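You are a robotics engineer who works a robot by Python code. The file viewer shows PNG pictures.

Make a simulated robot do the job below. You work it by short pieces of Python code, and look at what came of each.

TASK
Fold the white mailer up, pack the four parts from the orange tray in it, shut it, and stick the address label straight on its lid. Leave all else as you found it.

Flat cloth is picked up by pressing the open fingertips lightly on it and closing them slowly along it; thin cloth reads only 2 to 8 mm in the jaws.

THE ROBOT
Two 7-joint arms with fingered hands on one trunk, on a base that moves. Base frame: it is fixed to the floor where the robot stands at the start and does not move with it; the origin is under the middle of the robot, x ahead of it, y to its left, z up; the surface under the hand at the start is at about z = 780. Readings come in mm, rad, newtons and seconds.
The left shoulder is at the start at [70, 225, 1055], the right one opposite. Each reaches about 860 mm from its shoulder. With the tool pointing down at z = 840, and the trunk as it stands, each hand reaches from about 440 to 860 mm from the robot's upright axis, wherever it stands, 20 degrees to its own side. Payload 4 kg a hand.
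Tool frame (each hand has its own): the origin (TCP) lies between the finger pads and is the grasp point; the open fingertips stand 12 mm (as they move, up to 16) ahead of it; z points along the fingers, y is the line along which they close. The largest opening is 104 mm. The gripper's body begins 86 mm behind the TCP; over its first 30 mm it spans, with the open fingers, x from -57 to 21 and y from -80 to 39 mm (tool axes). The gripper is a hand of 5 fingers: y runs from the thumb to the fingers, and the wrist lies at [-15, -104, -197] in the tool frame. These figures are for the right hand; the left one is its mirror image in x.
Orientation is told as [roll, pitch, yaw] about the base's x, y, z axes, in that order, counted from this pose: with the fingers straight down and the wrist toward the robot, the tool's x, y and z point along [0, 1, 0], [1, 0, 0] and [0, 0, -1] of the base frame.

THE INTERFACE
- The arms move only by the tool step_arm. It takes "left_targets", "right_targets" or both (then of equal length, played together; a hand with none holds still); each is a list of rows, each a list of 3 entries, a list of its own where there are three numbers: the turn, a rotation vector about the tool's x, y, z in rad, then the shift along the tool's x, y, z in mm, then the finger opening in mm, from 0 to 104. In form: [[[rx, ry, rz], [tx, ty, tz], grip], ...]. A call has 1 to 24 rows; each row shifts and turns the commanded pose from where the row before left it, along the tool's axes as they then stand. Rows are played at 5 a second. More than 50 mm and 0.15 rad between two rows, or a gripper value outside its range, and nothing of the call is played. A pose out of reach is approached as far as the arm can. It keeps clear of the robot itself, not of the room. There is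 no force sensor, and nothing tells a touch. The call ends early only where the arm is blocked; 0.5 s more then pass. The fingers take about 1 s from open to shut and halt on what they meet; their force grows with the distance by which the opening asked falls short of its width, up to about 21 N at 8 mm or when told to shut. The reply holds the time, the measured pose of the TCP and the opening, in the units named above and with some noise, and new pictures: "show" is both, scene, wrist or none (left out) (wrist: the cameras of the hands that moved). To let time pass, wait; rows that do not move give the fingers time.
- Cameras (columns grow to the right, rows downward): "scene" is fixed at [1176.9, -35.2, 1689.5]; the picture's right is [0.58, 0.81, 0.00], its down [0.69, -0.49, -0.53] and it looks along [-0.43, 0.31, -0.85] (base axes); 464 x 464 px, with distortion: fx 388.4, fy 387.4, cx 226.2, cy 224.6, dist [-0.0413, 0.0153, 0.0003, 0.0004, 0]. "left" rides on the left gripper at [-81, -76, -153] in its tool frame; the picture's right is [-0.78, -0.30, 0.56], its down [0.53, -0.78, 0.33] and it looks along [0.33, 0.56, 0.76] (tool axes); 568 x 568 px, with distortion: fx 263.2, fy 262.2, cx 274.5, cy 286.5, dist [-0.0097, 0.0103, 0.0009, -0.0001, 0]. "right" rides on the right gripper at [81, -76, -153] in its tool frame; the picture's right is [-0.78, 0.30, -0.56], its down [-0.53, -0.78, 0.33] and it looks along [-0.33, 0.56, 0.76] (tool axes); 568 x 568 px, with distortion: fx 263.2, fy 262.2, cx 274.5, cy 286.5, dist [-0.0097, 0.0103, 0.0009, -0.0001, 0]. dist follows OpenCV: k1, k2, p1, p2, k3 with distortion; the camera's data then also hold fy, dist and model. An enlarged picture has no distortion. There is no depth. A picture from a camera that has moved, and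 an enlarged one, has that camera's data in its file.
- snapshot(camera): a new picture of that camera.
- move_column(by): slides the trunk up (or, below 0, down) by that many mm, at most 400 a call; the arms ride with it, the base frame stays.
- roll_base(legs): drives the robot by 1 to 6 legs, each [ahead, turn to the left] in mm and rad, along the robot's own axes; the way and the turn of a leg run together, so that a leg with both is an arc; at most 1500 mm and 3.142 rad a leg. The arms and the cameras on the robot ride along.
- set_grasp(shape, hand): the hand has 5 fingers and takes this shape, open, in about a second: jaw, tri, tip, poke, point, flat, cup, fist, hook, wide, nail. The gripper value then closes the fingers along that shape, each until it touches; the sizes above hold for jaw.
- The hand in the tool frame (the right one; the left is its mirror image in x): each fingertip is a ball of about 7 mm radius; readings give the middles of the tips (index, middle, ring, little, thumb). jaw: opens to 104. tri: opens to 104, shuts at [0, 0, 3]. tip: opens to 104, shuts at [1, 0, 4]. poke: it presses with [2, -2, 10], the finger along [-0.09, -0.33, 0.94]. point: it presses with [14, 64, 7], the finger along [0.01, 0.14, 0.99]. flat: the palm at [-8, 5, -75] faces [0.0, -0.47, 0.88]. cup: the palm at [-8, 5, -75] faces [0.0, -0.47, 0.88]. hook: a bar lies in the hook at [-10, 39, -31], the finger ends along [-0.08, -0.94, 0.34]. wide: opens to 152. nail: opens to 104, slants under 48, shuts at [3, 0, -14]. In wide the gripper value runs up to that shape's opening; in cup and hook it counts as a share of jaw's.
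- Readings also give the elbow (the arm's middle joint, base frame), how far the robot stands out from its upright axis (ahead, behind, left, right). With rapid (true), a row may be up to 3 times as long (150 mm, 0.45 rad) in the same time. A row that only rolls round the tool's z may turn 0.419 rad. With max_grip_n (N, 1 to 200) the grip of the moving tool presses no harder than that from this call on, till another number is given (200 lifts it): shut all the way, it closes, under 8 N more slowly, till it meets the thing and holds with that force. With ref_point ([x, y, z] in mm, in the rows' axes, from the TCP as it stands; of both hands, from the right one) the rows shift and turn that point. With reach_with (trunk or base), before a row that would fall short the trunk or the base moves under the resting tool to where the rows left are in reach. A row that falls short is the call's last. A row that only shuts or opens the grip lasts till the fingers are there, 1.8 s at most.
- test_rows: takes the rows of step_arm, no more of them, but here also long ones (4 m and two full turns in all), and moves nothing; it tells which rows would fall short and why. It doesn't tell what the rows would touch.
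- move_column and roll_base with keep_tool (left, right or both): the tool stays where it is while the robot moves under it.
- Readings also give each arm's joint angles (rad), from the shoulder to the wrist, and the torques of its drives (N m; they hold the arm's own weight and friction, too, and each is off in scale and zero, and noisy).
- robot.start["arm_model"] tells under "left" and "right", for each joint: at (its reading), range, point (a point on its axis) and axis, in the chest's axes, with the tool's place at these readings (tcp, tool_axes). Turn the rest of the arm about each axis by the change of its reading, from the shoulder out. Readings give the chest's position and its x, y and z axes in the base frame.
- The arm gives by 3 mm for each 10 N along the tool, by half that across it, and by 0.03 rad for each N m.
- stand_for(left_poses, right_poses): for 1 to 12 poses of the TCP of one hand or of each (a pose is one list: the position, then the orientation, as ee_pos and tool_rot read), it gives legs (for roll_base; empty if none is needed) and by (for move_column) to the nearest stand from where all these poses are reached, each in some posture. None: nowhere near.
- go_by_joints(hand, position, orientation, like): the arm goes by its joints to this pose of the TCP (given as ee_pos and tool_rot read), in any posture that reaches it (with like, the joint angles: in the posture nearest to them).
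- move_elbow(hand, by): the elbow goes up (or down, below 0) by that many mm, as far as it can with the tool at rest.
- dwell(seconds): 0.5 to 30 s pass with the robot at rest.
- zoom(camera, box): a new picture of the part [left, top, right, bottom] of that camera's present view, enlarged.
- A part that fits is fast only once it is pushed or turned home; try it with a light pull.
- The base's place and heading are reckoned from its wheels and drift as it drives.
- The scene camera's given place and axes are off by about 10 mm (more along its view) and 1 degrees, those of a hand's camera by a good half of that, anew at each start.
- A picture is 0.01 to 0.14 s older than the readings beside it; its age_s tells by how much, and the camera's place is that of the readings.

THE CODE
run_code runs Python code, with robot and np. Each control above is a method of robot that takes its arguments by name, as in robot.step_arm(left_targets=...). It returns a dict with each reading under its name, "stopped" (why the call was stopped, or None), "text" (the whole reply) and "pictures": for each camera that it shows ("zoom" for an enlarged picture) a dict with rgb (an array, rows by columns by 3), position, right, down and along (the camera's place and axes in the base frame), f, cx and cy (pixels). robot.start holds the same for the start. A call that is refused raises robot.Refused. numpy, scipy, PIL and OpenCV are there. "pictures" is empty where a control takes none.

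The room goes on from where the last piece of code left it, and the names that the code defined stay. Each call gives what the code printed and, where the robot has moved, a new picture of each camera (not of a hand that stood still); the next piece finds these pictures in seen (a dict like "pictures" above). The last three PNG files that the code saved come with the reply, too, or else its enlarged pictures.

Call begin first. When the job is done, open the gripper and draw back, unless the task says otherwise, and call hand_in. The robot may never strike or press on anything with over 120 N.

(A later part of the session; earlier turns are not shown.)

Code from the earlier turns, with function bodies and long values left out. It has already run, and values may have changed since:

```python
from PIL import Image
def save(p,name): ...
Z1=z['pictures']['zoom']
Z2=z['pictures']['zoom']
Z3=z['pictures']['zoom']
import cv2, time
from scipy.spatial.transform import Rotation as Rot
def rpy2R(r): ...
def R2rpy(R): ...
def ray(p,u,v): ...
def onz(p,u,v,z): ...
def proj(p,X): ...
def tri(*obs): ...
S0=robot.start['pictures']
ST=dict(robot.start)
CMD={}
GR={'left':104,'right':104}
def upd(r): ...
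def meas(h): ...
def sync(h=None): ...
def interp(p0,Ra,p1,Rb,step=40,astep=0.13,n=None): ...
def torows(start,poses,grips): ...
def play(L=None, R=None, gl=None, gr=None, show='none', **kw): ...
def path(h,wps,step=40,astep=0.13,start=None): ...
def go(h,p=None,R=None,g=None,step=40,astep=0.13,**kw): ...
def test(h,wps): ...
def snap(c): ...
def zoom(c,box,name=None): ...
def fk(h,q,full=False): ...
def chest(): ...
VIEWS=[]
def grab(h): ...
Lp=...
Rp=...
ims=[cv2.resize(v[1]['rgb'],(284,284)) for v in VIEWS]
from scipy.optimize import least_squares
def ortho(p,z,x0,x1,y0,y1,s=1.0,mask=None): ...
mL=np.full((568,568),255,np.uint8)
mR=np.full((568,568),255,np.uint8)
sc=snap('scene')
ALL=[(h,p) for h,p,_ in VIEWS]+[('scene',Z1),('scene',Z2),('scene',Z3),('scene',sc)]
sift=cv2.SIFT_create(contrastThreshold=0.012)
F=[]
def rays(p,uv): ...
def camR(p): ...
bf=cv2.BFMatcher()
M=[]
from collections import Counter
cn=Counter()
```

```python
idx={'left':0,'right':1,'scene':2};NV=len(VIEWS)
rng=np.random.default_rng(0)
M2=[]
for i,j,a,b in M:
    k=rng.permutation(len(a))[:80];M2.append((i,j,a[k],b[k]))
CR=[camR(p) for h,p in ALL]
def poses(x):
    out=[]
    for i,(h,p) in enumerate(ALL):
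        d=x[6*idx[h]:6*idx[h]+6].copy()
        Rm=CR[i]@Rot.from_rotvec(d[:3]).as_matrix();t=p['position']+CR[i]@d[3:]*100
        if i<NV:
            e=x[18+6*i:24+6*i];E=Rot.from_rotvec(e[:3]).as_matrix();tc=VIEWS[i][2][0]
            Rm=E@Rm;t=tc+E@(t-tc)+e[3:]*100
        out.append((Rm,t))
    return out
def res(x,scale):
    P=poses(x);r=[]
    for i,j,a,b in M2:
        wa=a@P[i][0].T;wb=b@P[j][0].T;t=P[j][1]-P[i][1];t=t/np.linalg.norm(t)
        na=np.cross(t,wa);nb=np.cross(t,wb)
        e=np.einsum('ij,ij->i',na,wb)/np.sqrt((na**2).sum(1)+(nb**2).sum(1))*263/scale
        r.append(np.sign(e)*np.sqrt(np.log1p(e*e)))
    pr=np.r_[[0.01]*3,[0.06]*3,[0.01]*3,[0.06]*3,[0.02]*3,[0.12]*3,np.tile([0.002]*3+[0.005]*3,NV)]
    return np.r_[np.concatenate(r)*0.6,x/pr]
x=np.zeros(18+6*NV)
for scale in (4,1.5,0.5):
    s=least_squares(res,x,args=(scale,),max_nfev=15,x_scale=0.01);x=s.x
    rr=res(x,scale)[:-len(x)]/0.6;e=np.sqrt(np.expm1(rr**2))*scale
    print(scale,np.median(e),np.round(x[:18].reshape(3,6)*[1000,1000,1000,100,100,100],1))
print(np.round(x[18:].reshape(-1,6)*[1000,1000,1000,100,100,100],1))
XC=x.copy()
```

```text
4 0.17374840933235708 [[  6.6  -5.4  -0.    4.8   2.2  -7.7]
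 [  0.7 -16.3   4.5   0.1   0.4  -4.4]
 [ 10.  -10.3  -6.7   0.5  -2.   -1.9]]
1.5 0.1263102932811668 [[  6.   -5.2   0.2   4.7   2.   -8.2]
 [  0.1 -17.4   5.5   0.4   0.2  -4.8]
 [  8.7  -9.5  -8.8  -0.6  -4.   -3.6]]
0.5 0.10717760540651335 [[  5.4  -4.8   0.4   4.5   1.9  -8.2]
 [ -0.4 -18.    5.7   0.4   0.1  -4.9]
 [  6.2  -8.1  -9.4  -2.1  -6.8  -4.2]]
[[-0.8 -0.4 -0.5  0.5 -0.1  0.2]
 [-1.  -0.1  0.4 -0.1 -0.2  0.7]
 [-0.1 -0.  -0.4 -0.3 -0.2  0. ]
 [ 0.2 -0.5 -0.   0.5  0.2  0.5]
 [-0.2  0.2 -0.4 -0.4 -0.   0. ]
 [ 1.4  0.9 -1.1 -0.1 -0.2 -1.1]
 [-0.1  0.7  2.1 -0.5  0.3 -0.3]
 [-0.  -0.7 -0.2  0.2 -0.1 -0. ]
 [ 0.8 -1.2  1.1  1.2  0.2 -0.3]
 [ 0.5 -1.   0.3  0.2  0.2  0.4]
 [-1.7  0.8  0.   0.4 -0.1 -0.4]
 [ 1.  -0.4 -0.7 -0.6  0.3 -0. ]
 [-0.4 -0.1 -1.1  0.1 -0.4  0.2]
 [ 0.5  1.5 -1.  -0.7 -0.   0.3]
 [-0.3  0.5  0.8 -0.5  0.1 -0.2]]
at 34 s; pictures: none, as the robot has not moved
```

```python
def fix(p,h):
    if p.get('fixed'): return p
    d=XC[6*idx[h]:6*idx[h]+6];C=camR(p);q=dict(p)
    Rm=C@Rot.from_rotvec(d[:3]).as_matrix();q['position']=np.array(p['position'])+C@d[3:]*100
    q['right'],q['down'],q['along']=Rm.T;q['fixed']=True;q['cam']=h;return q
def snap(c):
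    r=upd(robot.snapshot(camera=c));return fix(r['pictures'][c],c)
def zoom(c,box,name=None):
    r=upd(robot.zoom(camera=c,box=[int(b) for b in box]));p=fix(r['pictures']['zoom'],c)
    if name: save(p,name)
    return p
def tips(h):
    p,Rm=meas(h);return p+np.array(ST[h+'_fingertips'])@Rm.T
PV=[]
for (h,p),(Rm,t) in zip(ALL,poses(XC)):
    q=dict(p);q['position']=t;q['right'],q['down'],q['along']=Rm.T;q['fixed']=True;q['cam']=h;PV.append(q)
def mark(p,X,col=(255,0,0),im=None,rad=None):
    im=p['rgb'].copy() if im is None else im
    for x,uv in zip(np.atleast_2d(X),proj(p,X)):
        r=2 if rad is None else int(rad*p['f']/((x-p['position'])@p['along']))
        cv2.circle(im,(int(round(uv[0])),int(round(uv[1]))),max(r,1),col,1,cv2.LINE_AA)
    return im
a=zoom('left',[180,220,400,440]);b=zoom('right',[170,220,390,440])
Image.fromarray(np.hstack([mark(a,tips('left'),rad=7),mark(b,tips('right'),rad=7)])).save('a.png')
def grid(im,x1,y1,s,step=50):
    im=im.copy();H,W=im.shape[:2]
    for x in np.arange(np.floor(x1/step)*step,x1-H*s,-step):
        r=int((x1-x)/s);cv2.line(im,(0,r),(12,r),(255,255,0),1);cv2.putText(im,'%d'%x,(14,r+4),0,0.35,(255,255,0),1)
    for y in np.arange(np.floor(y1/step)*step,y1-W*s,-step):
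        c=int((y1-y)/s);cv2.line(im,(c,0),(c,12),(255,255,0),1);cv2.putText(im,'%d'%y,(c-10,24),0,0.35,(255,255,0),1)
    return im
im,_,_=ortho(PV[8],783,380,1100,-80,600,0.7);Image.fromarray(grid(im,1100,600,0.7)).save('b.png')
```

```text
at 34 s; pictures: a.png, b.png
```

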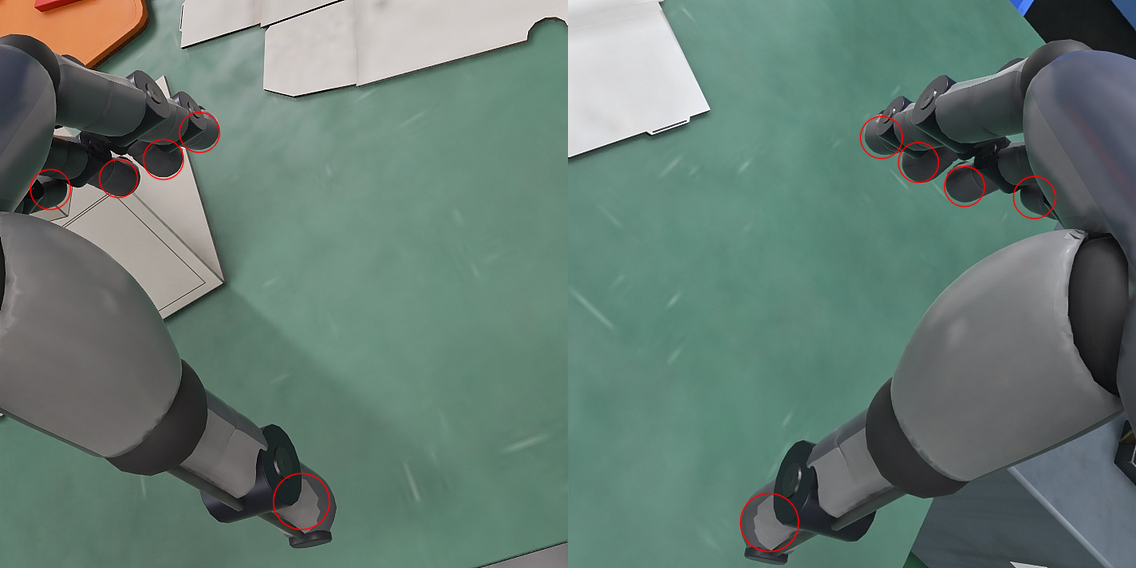

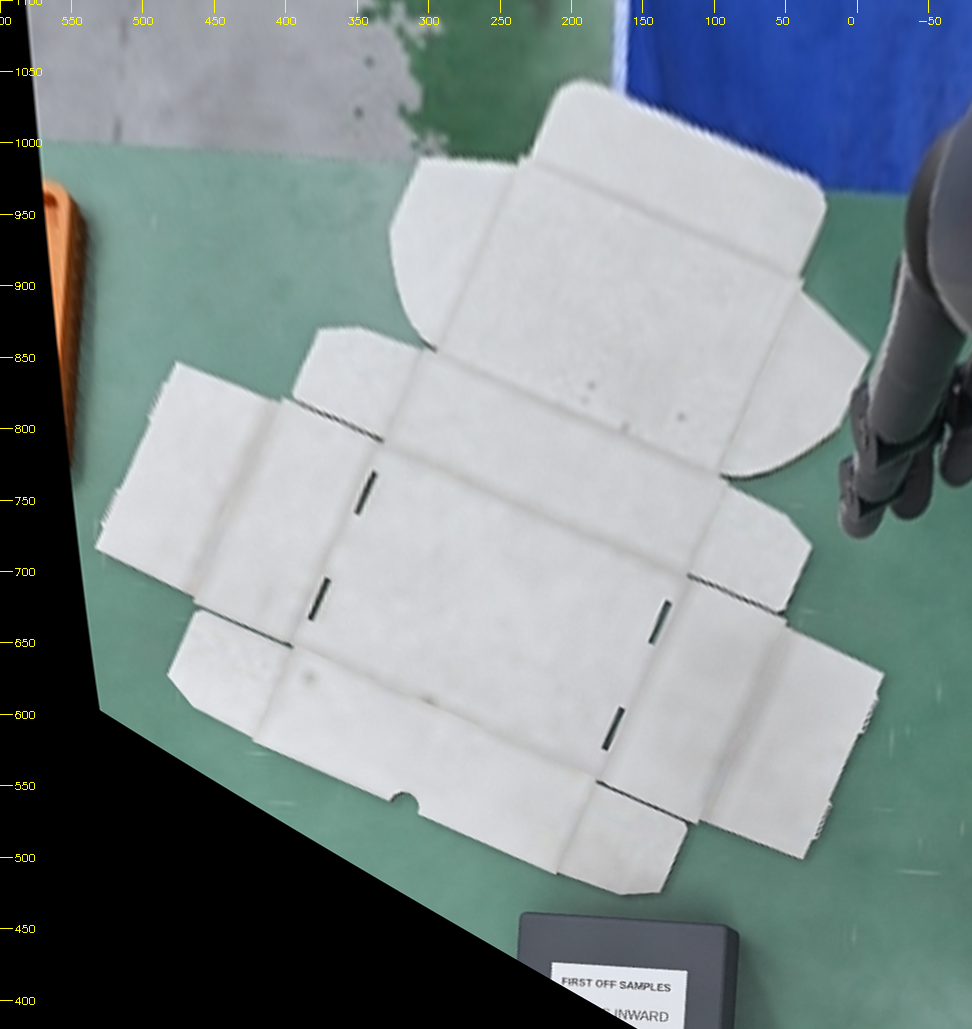

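```python
def patch(p,X,r=9,s=0.6):
    g=np.arange(-r,r+.01,s);A,B=np.meshgrid(g,g,indexing='ij')
    P=np.stack([X[0]+A.ravel(),X[1]+B.ravel(),np.full(A.size,X[2])],1);uv=proj(p,P)
    H,W=p['rgb'].shape[:2]
    if uv.min()<1 or uv[:,0].max()>W-2 or uv[:,1].max()>H-2 or ((P-p['position'])@p['along']).min()<30: return None
    m={'left':mL,'right':mR}.get(p['cam'])
    if m is not None and 'dist' in p and m[uv[:,1].astype(int),uv[:,0].astype(int)].min()==0: return None
    uv=uv.reshape(A.shape+(2,)).astype(np.float32)
    v=cv2.remap(p['rgb'][...,0].astype(np.float32),uv[...,0],uv[...,1],cv2.INTER_LINEAR).ravel();v=v-v.mean();return v/(np.linalg.norm(v)+1e-6)
def depth(ref,X0,views,zs,r=9):
    o=ref['position'];best=[]
    for z in zs:
        X=o+(X0-o)*(z-o[2])/(X0[2]-o[2]);a=patch(ref,X,r)
        if a is None: return None,0
        c=[a@b for b in (patch(v,X,r) for v in views if v is not ref) if b is not None]
        c=np.sort(c)[::-1];best.append((np.mean(c[:max(2,int(len(c)*0.75))]),X))
    k=np.argmax([b[0] for b in best]);return best[k][1],best[k][0]
pts=dict(sR1=(614,728),sR2=(660,622),sL1=(320,599),sL2=(366,493),notch=(404,795),fR=(557,873),fL=(254,738),earFR=(660,891),earFL=(168,675),iR1=(803,858),iR2=(884,674),iL1=(96,547),iL2=(177,362),oR1=(697,823),oR2=(787,620),oL1=(194,602),oL2=(285,398),earBR=(811,545),earBL=(319,329),bR=(722,477),bL=(436,349),dR=(869,356),dL=(421,157),lR=(803,280),lL=(528,157),tL=(575,82),tR=(822,195),cFR=(598,782),cFL=(291,646),cBR=(689,576),cBL=(382,440))
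BP={}
for n,(c,r) in pts.items():
    X0=np.array([1100-r*0.7,600-c*0.7,783]);X,s=depth(PV[8],X0,PV[:15],np.arange(770,825,0.5));BP[n]=X;print(n,X,round(s,2))
for X0 in ([540,-20],[490,-40],[540,400],[470,-10],[620,-60]):
    print('table',depth(PV[8],np.array(X0+[783.]),PV[:15],np.arange(765,795,0.5),r=20))
```

```text
sR1 [589.5 169.6 785. ] 0.98
sR2 [663.4 137.5 785. ] 0.98
sL1 [679.  373.9 785.5] 0.98
sL2 [752.8 341.9 785.5] 0.98
notch [542.7 315.4 785.5] 0.99
fR [488.6 209.3 785. ] 0.99
fL [582.4 419.8 785.5] 0.99
earFR [476.  137.5 785. ] 0.98
earFL [625.9 479.  786. ] 0.99
iR1 [499.1  37.9 784.5] 0.98
iR2 [627.4 -18.5 784.5] 0.99
iL1 None 0
iL2 [842.8 472.2 786.5] 0.99
oR1 [523.4 111.8 785. ] 0.99
oR2 [664.8  49.1 785. ] 0.98
oL1 [676.6 460.9 786. ] 0.99
oL2 [819.3 398.7 785. ] 0.99
earBR None 0
earBL [866.8 374.6 785.5] 0.99
bR [764.8  94.4 784.5] 0.98
bL [853.5 293.5 785. ] 0.97
dR None 0
dL [985.7 303.3 786. ] 0.95
lR [902.1  37.9 784.5] 0.99
lL [986.4 229.2 785.5] 0.99
tL [1039.4  196.7  785. ] 0.99
tR [961.4  24.7 784.5] 0.99
cFR [551.8 180.5 785.5] 0.97
cFL [646.6 394.5 785. ] 0.98
cBR [695.7 117.4 784.5] 0.94
cBL [790.6 331.5 784.5] 0.96
table (array([540.3, -20.2, 782. ]), np.float32(0.6594845))
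table (array([490., -40., 783.]), np.float32(0.9089731))
table (None, 0)
table (array([470.1, -10.2, 782. ]), np.float32(0.8797255))
table (array([620.8, -60.4, 781.5]), np.float32(0.94473535))
at 34 s; pictures: none, as the robot has not moved
```

```python
ZT=782.0
BOX=dict(c=np.array([671.2,255.7,ZT]),th=np.radians(-23.6))
def Rz(a): return Rot.from_euler('z',a).as_matrix()
def B2W(u): return BOX['c']+np.array(u,float)@Rz(BOX['th']).T
def W2B(X): return (np.array(X,float)-BOX['c'])@Rz(BOX['th'])
def orthoB(p,w,u0,u1,v0,v1,s=0.5):
    us=np.arange(u1,u0,-s);vs=np.arange(v1,v0,-s);U,V=np.meshgrid(us,vs,indexing='ij')
    P=B2W(np.stack([U.ravel(),V.ravel(),np.full(U.size,w)],1));uv=proj(p,P);c=P-p['position'];dep=c@p['along']
    uv[(dep<20)|(np.abs(c@p['right'])>1.6*dep)|(np.abs(c@p['down'])>1.6*dep)]=-100
    uv=uv.reshape(U.shape+(2,)).astype(np.float32)
    im=cv2.remap(p['rgb'],uv[...,0],uv[...,1],cv2.INTER_CUBIC)
    m={'left':mL,'right':mR}.get(p['cam']) if 'dist' in p else None
    m=cv2.remap(m if m is not None else np.full(p['rgb'].shape[:2],255,np.uint8),uv[...,0],uv[...,1],cv2.INTER_NEAREST)
    return im,m
for n,X in BP.items():
    if X is not None: print(n,W2B(X))
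ims=[orthoB(p,3,-170,380,-290,290,0.5) for p in PV[:15]]
S=np.stack([np.where(m[...,None]>0,im.astype(float),np.nan) for im,m in ims])
med=np.nan_to_num(np.nanmedian(S,0)).astype(np.uint8);BLANK=med
Image.fromarray(grid(med,380,290,0.5,20)).save('a.png')
```

```text
sR1 [ -40.3 -111.6    3. ]
sR2 [  40.1 -111.4    3. ]
sL1 [-40.1 111.4   3.5]
sL2 [ 40.2 111.6   3.5]
notch [-141.6    3.3    3.5]
fR [-148.8 -115.7    3. ]
fL [-147.1  114.8    3.5]
earFR [-131.5 -186.4    3. ]
earFL [-130.9  186.5    4. ]
iR1 [ -70.5 -268.4    2.5]
iR2 [  69.7 -268.8    2.5]
iL2 [ 70.5 267.1   4.5]
oR1 [ -77.8 -191.1    3. ]
oR2 [  76.8 -191.9    3. ]
oL1 [-77.2 190.2   4. ]
oL2 [ 78.5 190.3   3. ]
earBL [131.7 187.2   3.5]
bR [ 150.3 -110.3    2.5]
bL [151.9 107.6   3. ]
dL [269.1 169.5   4. ]
lR [ 298.8 -107.1    2.5]
lL [299.5 101.9   3.5]
tL [361.   93.4   3. ]
tR [358.4 -95.5   2.5]
cFR [ -79.3 -116.7    3.5]
cFL [-78.1 117.3   3. ]
cBR [  77.8 -116.9    2.5]
cBL [ 79.  117.2   2.5]
at 34 s; pictures: a.png
```

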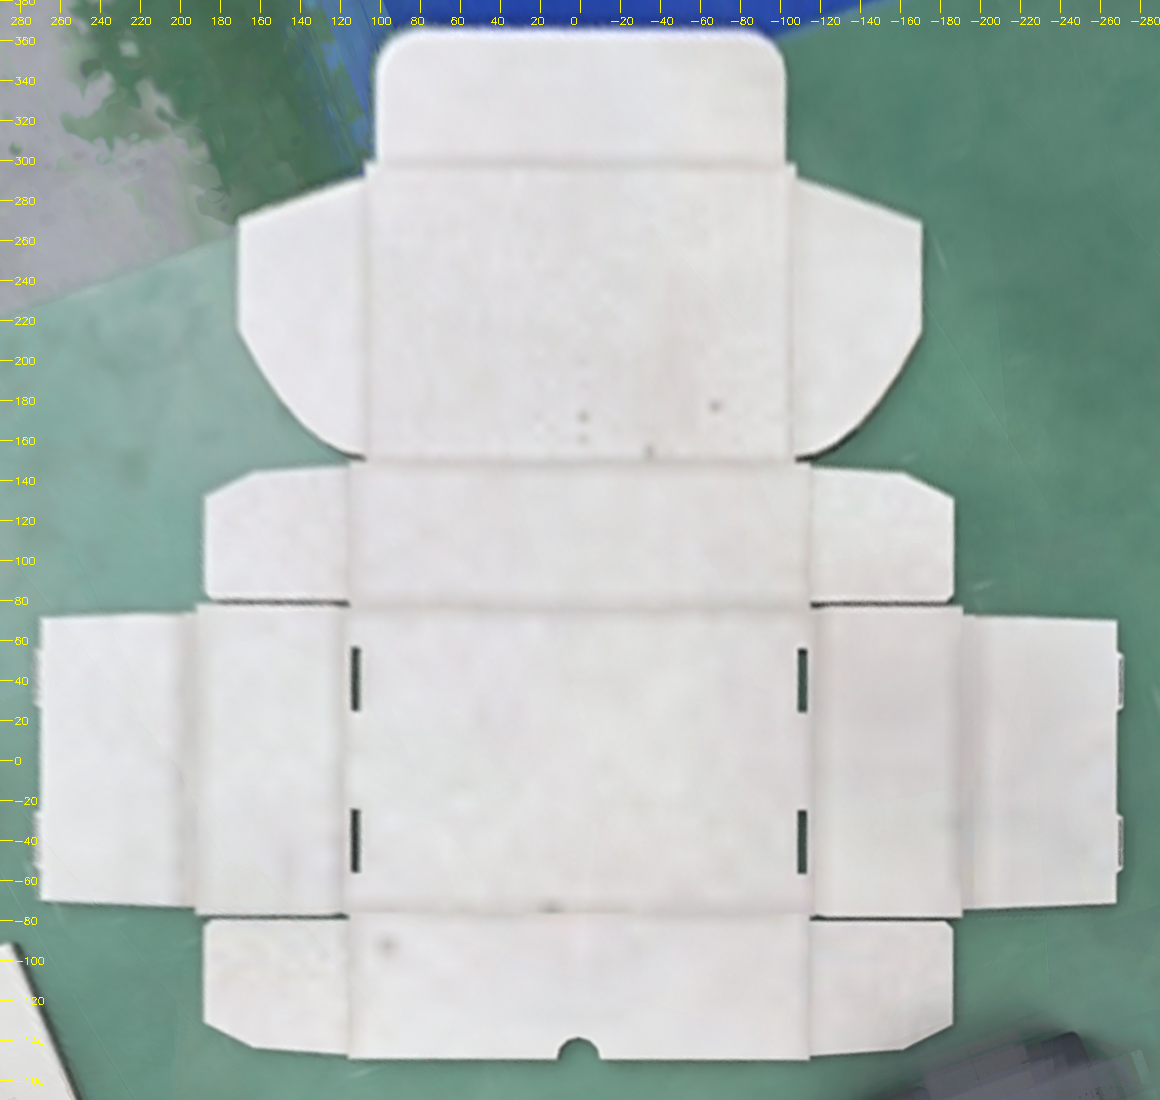

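```python
tp=np.array([620,0,1120.]);S=fix(sc,'scene')
xa=S['position']-tp;xa/=np.linalg.norm(xa)
for az in ([0.2,1,-0.3],[0.4,0.7,-0.6],[0.6,0.4,-0.7]):
    za=np.array(az,float);za-=xa*(za@xa);za/=np.linalg.norm(za);Rm=np.stack([xa,np.cross(za,xa),za],1)
    print(np.round(R2rpy(Rm),2).tolist(),test('right',[(tp,Rm)])[:300])
```

```text
[1.3, 0.72, -0.46] every row is in reach
right fingertips at the last pose, as now bent (base frame): [[664.0, -18.0, 1086.0], [653.0, -17.0, 1073.0], [640.0, -20.0, 1061.0], [623.0, -36.0, 1056.0], [581.0, 20.0, 1159.0]]
[0.99, 0.53, -0.97] every row is in reach
right fingertips at the last pose, as now bent (base frame): [[654.0, -41.0, 1094.0], [643.0, -40.0, 1081.0], [629.0, -42.0, 1070.0], [608.0, -53.0, 1070.0], [593.0, 42.0, 1150.0]]
[0.86, 0.31, -1.3] every row is in reach
right fingertips at the last pose, as now bent (base frame): [[641.0, -54.0, 1105.0], [630.0, -53.0, 1092.0], [616.0, -54.0, 1082.0], [592.0, -59.0, 1084.0], [606.0, 54.0, 1137.0]]
at 34 s; pictures: scene
```

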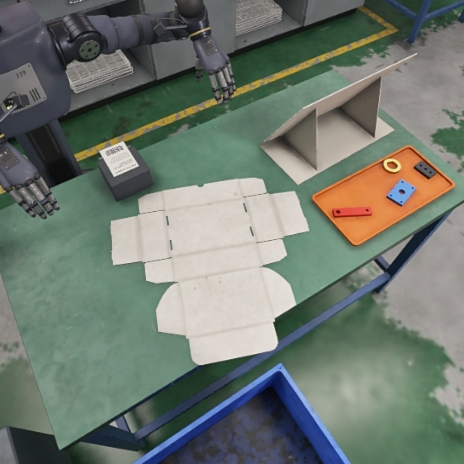

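```python
tp=np.array([640,30,1150.]);xa=S['position']-tp;xa/=np.linalg.norm(xa)
za=np.array([0.4,0.7,-0.6]);za-=xa*(za@xa);za/=np.linalg.norm(za);Rm=np.stack([xa,np.cross(za,xa),za],1)
go('right',[560,0,1120]);go('right',tp,Rm)
def shape(h,s):
    r=upd(robot.set_grasp(shape=s,hand=h));GR[h]=min(104,ST[h+'_grip_width']) if s!='wide' else 152;GR[h]=104 if s!='wide' else 152;return r
def grip(h,g,n=1,**kw):
    return play(L=[CMD[h]]*n,gl=g,**kw) if h=='left' else play(R=[CMD[h]]*n,gr=g,**kw)
def sideview(h,label,y0=-130,y1=130,z0=-200,z1=30,s=0.5,x=5):
    p,Rm=meas(h);c=proj(S,p+Rm@[0,(y0+y1)/2,(z0+z1)/2])[0];w=0.36*max(y1-y0,z1-z0)
    z=zoom('scene',[max(0,c[0]-w),c[1]-w,max(0,c[0]-w)+2*w,c[1]+w])
    ys=np.arange(y0,y1,s);zs=np.arange(z0,z1,s);Zg,Yg=np.meshgrid(zs,ys,indexing='ij')
    P=p+np.stack([np.full(Zg.size,x),Yg.ravel(),Zg.ravel()],1)@Rm.T;uv=proj(z,P).reshape(Zg.shape+(2,)).astype(np.float32)
    im=cv2.remap(z['rgb'],uv[...,0],uv[...,1],cv2.INTER_CUBIC)
    im=(255*(im/255.)**0.7).astype(np.uint8)
    for y in range(int(np.ceil(y0/20)*20),y1,20):
        for zz in range(int(np.ceil(z0/20)*20),z1,20): cv2.circle(im,(int((y-y0)/s),int((zz-z0)/s)),1 if (y or zz) else 3,(255,255,0) if (y and zz) else (255,0,0),-1)
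    cv2.putText(im,label,(5,15),0,0.5,(255,0,0),1)
    print(label,ST[h+'_grip_width'],ST[h+'_fingertips'])
    return im
out=[]
out.append(sideview('right','jaw104'))
grip('right',0);out.append(sideview('right','jaw0'))
shape('right','nail');out.append(sideview('right','nail104'))
grip('right',48);out.append(sideview('right','nail48'))
grip('right',25);out.append(sideview('right','nail25'))
grip('right',0);out.append(sideview('right','nail0'))
Image.fromarray(np.vstack([np.hstack(out[:3]),np.hstack(out[3:])])).save('a.png')
out=[]
for s_ in('point','poke','flat','hook','fist','wide'):
    shape('right',s_);out.append(sideview('right',s_))
Image.fromarray(np.vstack([np.hstack(out[:3]),np.hstack(out[3:])])).save('b.png')
```

```text
right pos [ 561.8    0.9 1122.5] err [1.8 0.9 2.5] aerr 0.007 grip 103.6
right pos [ 640.9   29.3 1149.5] err [ 0.9 -0.7 -0.5] aerr 0.002 grip 103.6
jaw104 103.6 [[6.1, 58.2, 2.9], [-10.4, 59.0, 3.2], [-28.7, 59.5, -0.2], [-42.9, 56.7, -19.4], [0.0, -59.4, 2.3]]
right pos [ 640.5   28.2 1150.9] err [ 0.5 -1.8  0.9] aerr 0.002 grip 0.1
jaw0 0.1 [[6.8, 3.4, 3.9], [-11.4, 1.8, 4.2], [-27.3, 4.3, 0.1], [-42.7, 6.0, -12.6], [0.0, -6.2, 3.3]]
nail104 96.1 [[0.8, 56.0, 2.4], [-8.7, -4.1, -45.5], [-25.1, -7.9, -51.4], [-35.8, -8.8, -58.8], [-0.6, -54.1, 2.9]]
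right pos [ 640.5   28.1 1150.9] err [ 0.5 -1.9  0.9] aerr 0.002 grip 48.2
nail48 48.2 [[0.9, 31.3, -14.3], [-8.4, -4.2, -46.8], [-25.3, -6.6, -55.5], [-36.0, -8.4, -62.6], [0.8, -31.1, -13.8]]
right pos [ 640.5   28.2 1150.9] err [ 0.5 -1.8  0.9] aerr 0.002 grip 24.2
nail25 24.2 [[1.3, 19.2, -14.5], [-8.4, -4.2, -46.8], [-24.5, -6.4, -56.7], [-36.0, -8.4, -62.6], [1.8, -18.7, -15.1]]
right pos [ 640.5   28.2 1150.9] err [ 0.5 -1.8  0.9] aerr 0.002 grip 0.0
nail0 0.0 [[4.1, 5.1, -13.1], [-8.4, -4.2, -46.8], [-25.4, -6.9, -54.7], [-36.0, -8.4, -62.6], [2.2, -7.0, -13.6]]
point 0.0 [[14.0, 64.2, 0.3], [-9.6, -7.2, -52.4], [-25.4, -10.4, -58.2], [-37.5, -10.3, -61.7], [20.1, 32.8, -27.1]]
poke 0.0 [[2.1, 4.7, 3.9], [-9.7, -3.7, -43.5], [-25.3, -7.7, -51.4], [-38.1, -7.7, -56.2], [12.7, 1.2, -39.0]]
flat 96.0 [[9.7, 93.9, -22.1], [-11.5, 99.5, -13.0], [-32.2, 93.1, -19.3], [-56.3, 65.7, -28.2], [43.9, 53.9, -45.6]]
hook 40.1 [[8.6, 34.4, -16.1], [-9.8, 40.2, -9.8], [-27.4, 36.3, -12.9], [-48.0, 25.5, -28.6], [47.9, 50.5, -42.7]]
fist 0.0 [[6.6, -5.1, -57.6], [-9.8, -8.3, -51.5], [-26.5, -9.5, -58.2], [-36.8, -11.3, -60.5], [21.2, 20.8, -19.0]]
wide 126.7 [[8.4, 75.9, -11.0], [-11.6, 80.0, -11.1], [-28.0, 72.8, -11.4], [-46.0, 68.6, -28.7], [3.1, -79.4, -9.7]]
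at 57 s; pictures: scene, right, a.png, b.png
```

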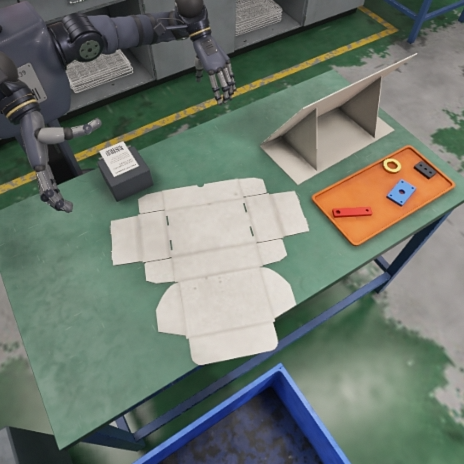

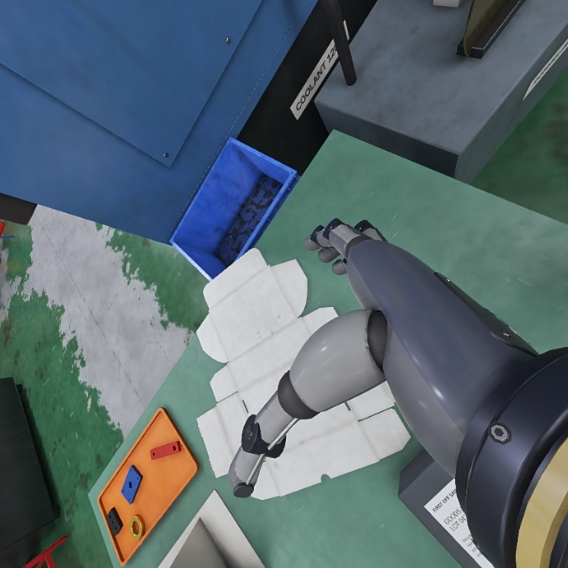

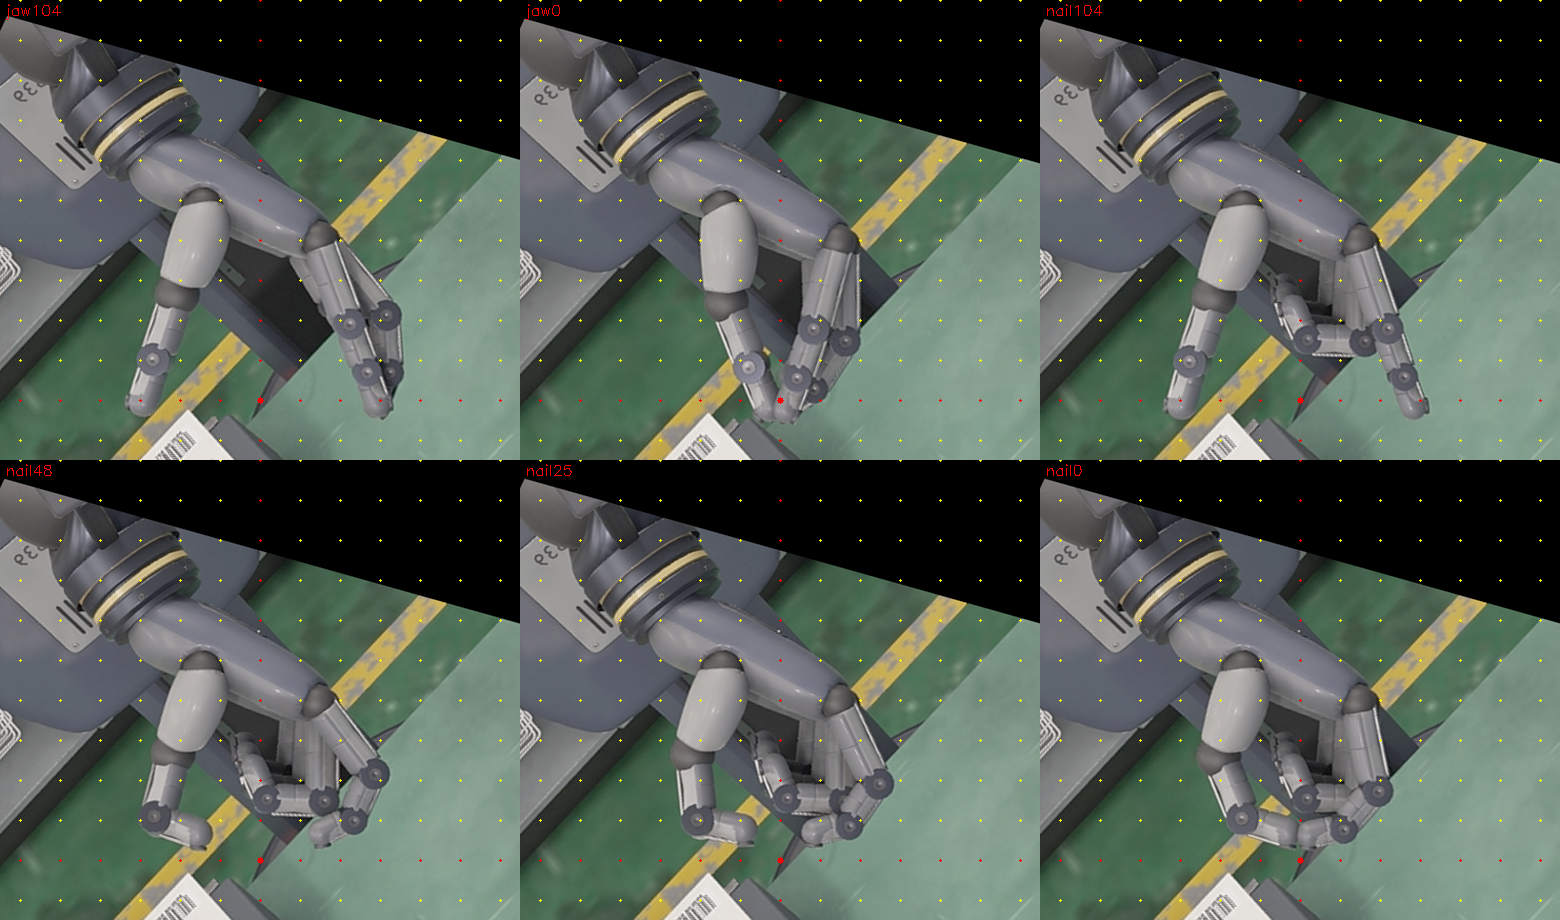

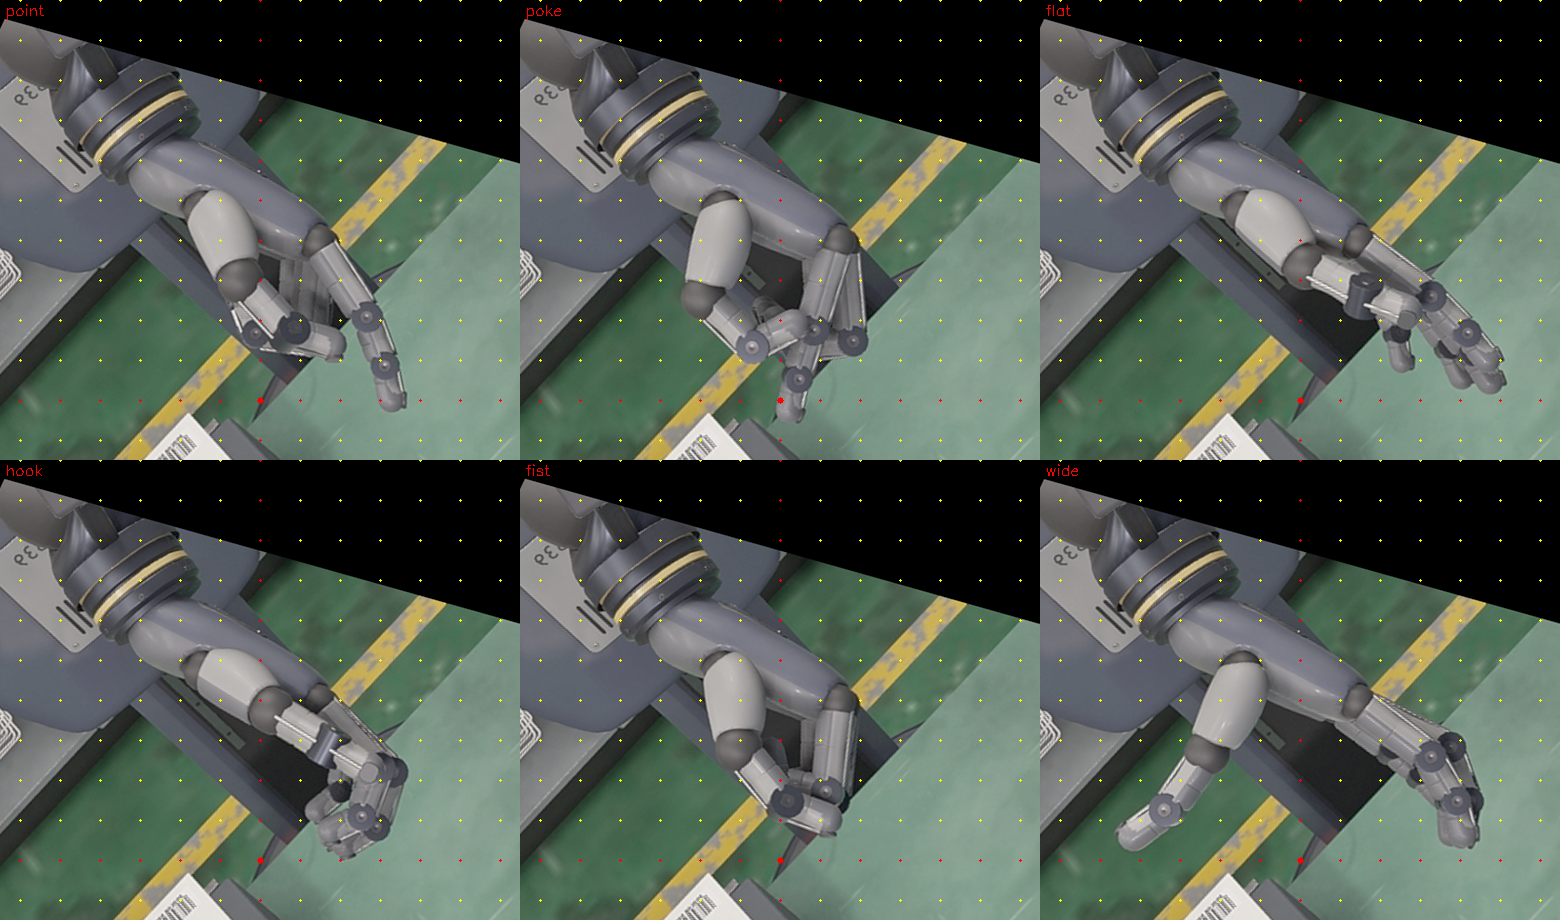

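```python
shape('right','jaw')
go('right',[520,-100,1000],rpy2R([0,0,0.3]))
k=11
Image.fromarray(np.hstack([cv2.resize(PV[11]['rgb'][280:568,0:288],None,fx=2.5,fy=2.5,interpolation=cv2.INTER_CUBIC),cv2.resize(PV[0]['rgb'][20:308,230:518],None,fx=2.5,fy=2.5,interpolation=cv2.INTER_CUBIC)])).save('a.png')
```

```text
right pos [ 520.8 -100.9  999.4] err [ 0.8 -0.9 -0.6] aerr 0.006 grip 104.1
at 61 s; pictures: scene, right, a.png
```

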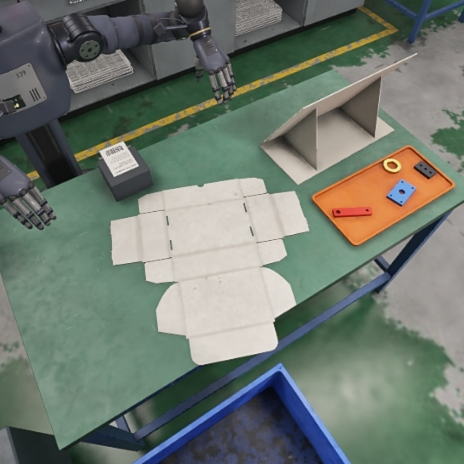

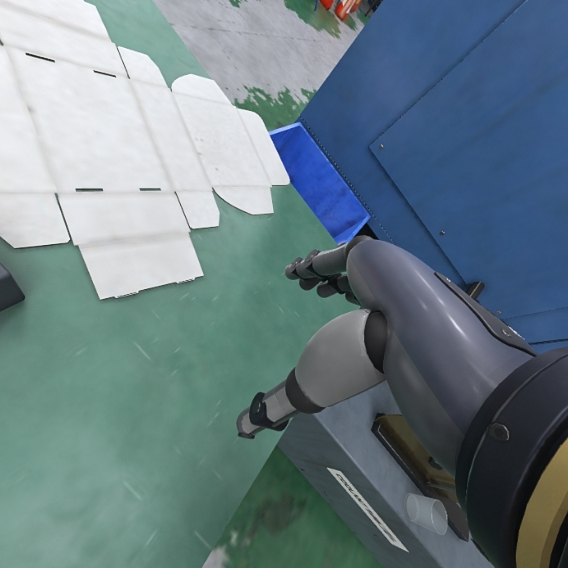

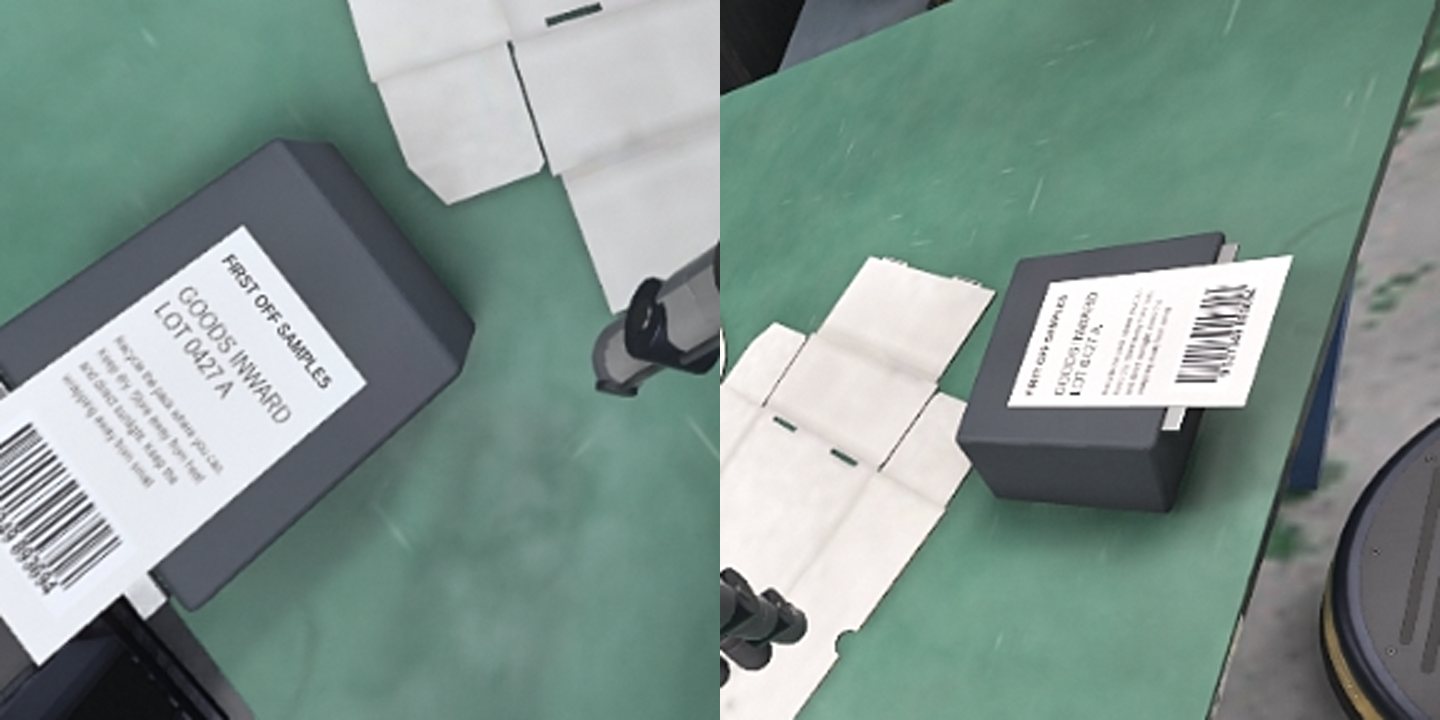

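```python
A=lambda u,v:(PV[11],(u+.5)/2.5-.5,280+(v+.5)/2.5-.5)
Bq=lambda u,v:(PV[0],230+(u-720+.5)/2.5-.5,20+(v+.5)/2.5-.5)
C3=lambda u,v:(PV[17],u,v)
print('label farL',tri(A(243,226),Bq(1007,407),C3(312,210)))
print('label farR',tri(A(367,384),Bq(1052,281),C3(170,271)))
print('label nearR',tri(A(37,665),Bq(1293,255),C3(84,122)))
print('label nearL',tri(Bq(1247,408),C3(221,67)))
print('disp farL',tri(A(280,140),Bq(958,440),C3(374,230)))
print('disp farR',tri(A(462,372),Bq(1018,260),C3(156,330)))
print('disp nearR',tri(A(192,610),Bq(1223,234),C3(70,185)))
R1=snap('right');R0p=fix(S0['right'],'right')
print('cab',tri((R1,328,468),(R0p,336,421)),tri((R1,408,552),(R0p,408,460)))
for u,v in [(205,565),(275,448),(345,243),(200,58)]: print('edge R',onz(R1,u,v,ZT))
for u,v in [(58,449),(200,366),(464,203),(333,69),(0,210),(160,141),(260,147),(298,184),(393,129)]: print('edge S',onz(S,u,v,ZT))
```

```text
label farL (array([427.3, 181.7, 856.5]), [0.3, 0.7, 0.4])
label farR (array([422.1, 105.5, 857.3]), [0.4, 0.8, 0.8])
label nearR (array([308.5, 113.5, 857.6]), [0.4, 0.3, 0.5])
label nearL (array([312.1, 189.3, 855.7]), [0.0, 0.0])
disp farL (array([454.2, 200.1, 853.5]), [1.1, 0.6, 1.1])
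disp farR (array([448.1,  83.7, 854.4]), [1.2, 0.4, 1.5])
disp nearR (array([340.6,  90.6, 853.9]), [0.3, 0.3, 0.4])
cab (array([ 719.6, -784.7,  320.6]), [3.3, 3.3]) (array([  691.8, -1164. ,   392.6]), [2.5, 2.5])
edge R [ 379.  -271.1  782. ]
edge R [ 519.6 -278.7  782. ]
edge R [ 983.  -175.4  782. ]
edge R [998.6 361.9 782. ]
edge S [ 945.9 -302.8  782. ]
edge S [973.3  30.2 782. ]
edge S [1033.6  912.4  782. ]
edge S [ 352.1 1034.1  782. ]
edge S [ 275.  -209.9  782. ]
edge S [305.7 308.2 782. ]
edge S [514.3 557.4 782. ]
edge S [699.6 557.9 782. ]
edge S [703.8 974.  782. ]
at 61 s; pictures: none, as the robot has not moved
```

```python
go('right',[500,-270,980],rpy2R([0,0,0.6]))
c=BOX['c'];Ra=rpy2R([0,0,-0.6])
print(test('left',[([520,350,960],Ra),([c[0],c[1],880],Ra),([c[0],c[1],793],Ra),([680,230,793],rpy2R([0,0,-0.19])),([675,20,793],rpy2R([0,0,-0.19]))]))
play(L=path('left',[([520,350,960],Ra),([c[0],c[1],860],Ra),([c[0],c[1],805],Ra)]))
for z in (800,797,795,793):
    go('left',[c[0],c[1],z]);print(ST['left_fingertips'],ST['left_joint torques'])
```

```text
right pos [ 501.3 -274.5  982.7] err [ 1.3 -4.5  2.7] aerr 0.008 grip 104.1
every row is in reach
left fingertips at the last pose, as now bent (base frame): [[731.0, 2.0, 790.0], [735.0, 19.0, 789.0], [740.0, 35.0, 793.0], [739.0, 51.0, 812.0], [617.0, 30.0, 791.0]]
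left pos [671.5 254.3 804.8] err [ 0.3 -1.4 -0.2] aerr 0.002 grip 103.9
left pos [672.7 255.4 799.9] err [ 1.5 -0.3 -0.1] aerr 0.002 grip 103.9
[[-5.9, 57.5, 2.9], [11.4, 58.6, 4.3], [28.5, 60.0, -0.1], [42.7, 56.8, -19.1], [0.2, -59.0, 1.8]] [17.73, 2.74, 4.57, -4.05, 0.23, 0.5, -0.04]
left pos [670.5 255.1 796.4] err [-0.7 -0.6 -0.6] aerr 0.002 grip 103.9
[[-5.9, 57.5, 2.9], [11.4, 58.6, 4.3], [28.5, 60.0, -0.1], [42.7, 56.8, -19.1], [0.2, -59.0, 1.8]] [17.97, 2.8, 4.49, -3.42, 0.19, 0.54, -0.03]
left pos [670.3 255.5 795.4] err [-0.9 -0.2  0.4] aerr 0.002 grip 103.9
[[-5.9, 57.5, 2.9], [11.4, 58.6, 4.3], [28.5, 60.0, -0.1], [42.7, 56.8, -19.1], [0.2, -59.0, 1.8]] [18.46, 3.41, 4.36, -3.59, 0.22, 0.55, -0.01]
left pos [670.3 255.4 795.5] err [-0.9 -0.3  2.5] aerr 0.002 grip 103.9
[[-5.9, 57.5, 2.9], [11.4, 58.6, 4.3], [28.5, 60.0, -0.1], [42.7, 56.8, -19.1], [0.2, -59.0, 1.8]] [18.38, 3.41, 4.48, -3.52, 0.23, 0.51, -0.04]
at 68 s; pictures: scene, right, left
```

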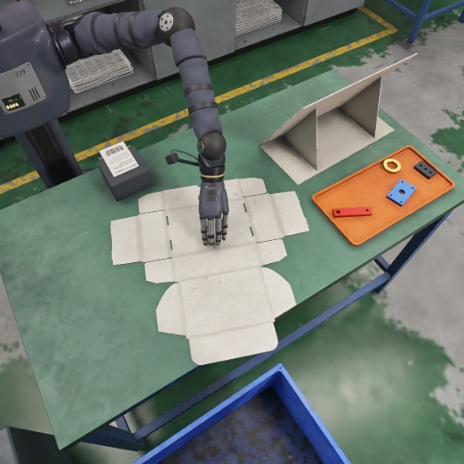

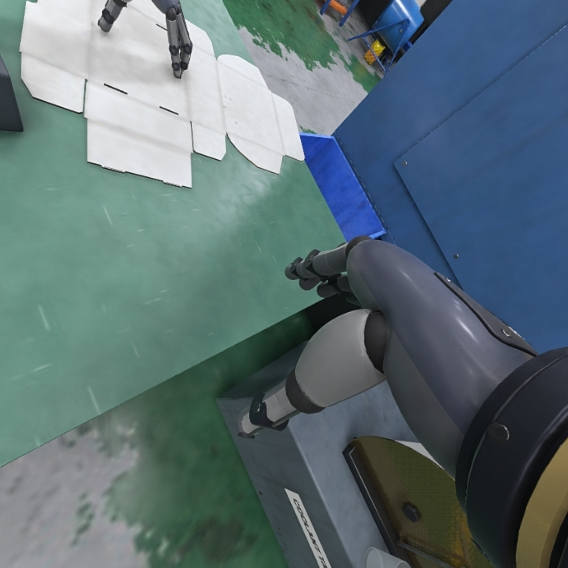

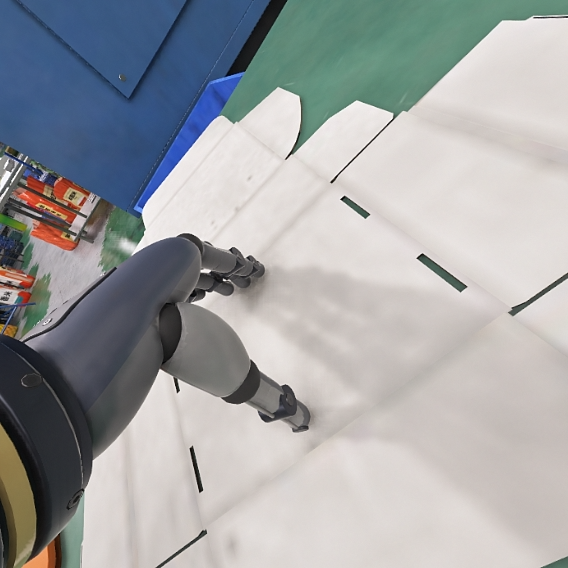

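```python
Ra=rpy2R([0,-0.02,-0.6]);go('left',[c[0],c[1],791],Ra)
r=go('left',[685,235,791],rpy2R([0,-0.02,-0.6+0.41]),step=8,astep=0.04)
print(ST['left_fingertips'])
```

```text
left pos [670.1 254.9 793.9] err [-1.1 -0.8  2.9] aerr 0.007 grip 103.9
left pos [676.7 244.  795.7] err [-8.3  9.   4.7] aerr 0.182 grip 103.7
[[-5.9, 57.5, 2.9], [11.4, 58.6, 4.3], [28.5, 60.0, -0.1], [42.7, 56.8, -19.1], [0.2, -59.0, 1.8]]
at 71 s; pictures: scene, left
```

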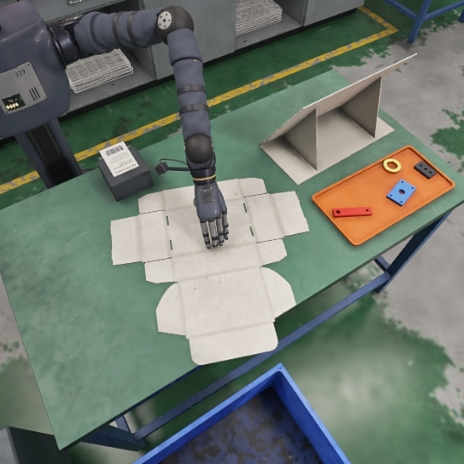

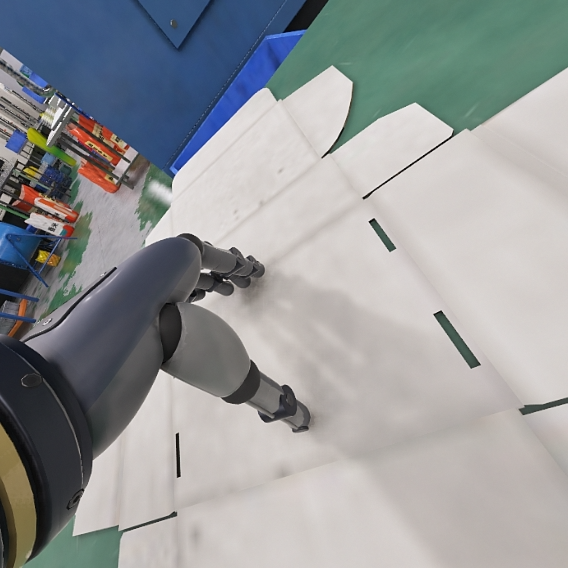

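```python
print(r['text'])
p,Rm=meas('left');print(R2rpy(Rm).round(3).tolist())
r2=upd(robot.dwell(seconds=0.5));print(r2['text'])
```

```text
clock: 70.7
left_ee_pos: [676.7, 244.0, 795.7]
left_tool_rot: [0.002, -0.022, -0.372]
left_grip_width: 103.7
left_shape: jaw
left_fingertips: [[-5.9, 57.5, 2.9], [11.4, 58.6, 4.3], [28.5, 60.0, -0.1], [42.7, 56.8, -19.1], [0.2, -59.0, 1.8]]
left_joint angles: [-1.157, 2.569, 0.597, 1.374, 2.009, -0.318, 0.19]
left_joint torques: [18.24, 3.11, 3.84, -3.16, 0.07, 0.63, -0.07]
left_elbow: [336.2, 397.9, 1155.2]
left hand out of reach, approached as far as the arm can: row 7 (row 7: joint 1, 2 at its end (1 is at the shoulder); short by 4.0 mm and 0.035 rad)
right_ee_pos: [501.4, -274.8, 982.4]
right_tool_rot: [-0.007, -0.005, 0.602]
right_grip_width: 104.1
right_shape: jaw
right_fingertips: [[6.3, 58.2, 2.9], [-11.3, 58.6, 3.1], [-26.9, 59.9, -0.9], [-42.8, 57.5, -19.3], [0.0, -59.5, 2.1]]
right_joint angles: [1.585, 1.222, -1.182, 1.953, -1.515, 1.299, -2.986]
right_joint torques: [8.74, -0.36, 10.63, -1.04, -0.07, -0.92, 0.14]
right_elbow: [199.9, -528.9, 1066.9]
left joints allow a turn about the tool's z of: [0.0, 0.0]
trunk travel left (down, up): [-550.0, 390.0]
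robot x, y, heading: [1.9, -0.3, -0.004]
stands out: [756.0, 270.0, 473.0, 602.0]
chest position: [0.1, -0.0, 1056.4]
chest axes: [[1.0, 0.0, -0.0002], [0.0, 1.0, 0.0003], [0.0002, -0.0003, 1.0]]
[0.002, -0.022, -0.372]
clock: 71.2
left_ee_pos: [676.7, 244.3, 795.5]
left_tool_rot: [0.002, -0.022, -0.373]
left_grip_width: 103.7
left_shape: jaw
left_fingertips: [[-5.9, 57.5, 2.9], [11.4, 58.6, 4.3], [28.5, 60.0, -0.1], [42.7, 56.8, -19.1], [0.2, -59.0, 1.8]]
left_joint angles: [-1.157, 2.569, 0.595, 1.372, 2.011, -0.318, 0.188]
left_joint torques: [18.1, 2.93, 4.51, -3.28, 0.02, 0.73, -0.02]
left_elbow: [336.2, 397.9, 1155.2]
right_ee_pos: [501.4, -274.7, 982.6]
right_tool_rot: [-0.007, -0.005, 0.602]
right_grip_width: 104.1
right_shape: jaw
right_fingertips: [[6.3, 58.2, 2.9], [-11.3, 58.6, 3.1], [-26.9, 59.9, -0.9], [-42.8, 57.5, -19.3], [0.0, -59.5, 2.1]]
right_joint angles: [1.585, 1.222, -1.182, 1.953, -1.515, 1.299, -2.986]
right_joint torques: [8.6, -0.19, 10.1, -1.18, -0.06, -0.97, 0.12]
right_elbow: [199.9, -528.9, 1066.9]
trunk travel left (down, up): [-550.0, 390.0]
robot x, y, heading: [1.9, -0.3, -0.004]
stands out: [756.0, 270.0, 473.0, 602.0]
chest position: [0.1, 0.1, 1056.4]
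chest axes: [[1.0, 0.0, -0.0002], [0.0, 1.0, 0.0001], [0.0002, -0.0001, 1.0]]
at 71 s; pictures: scene
```

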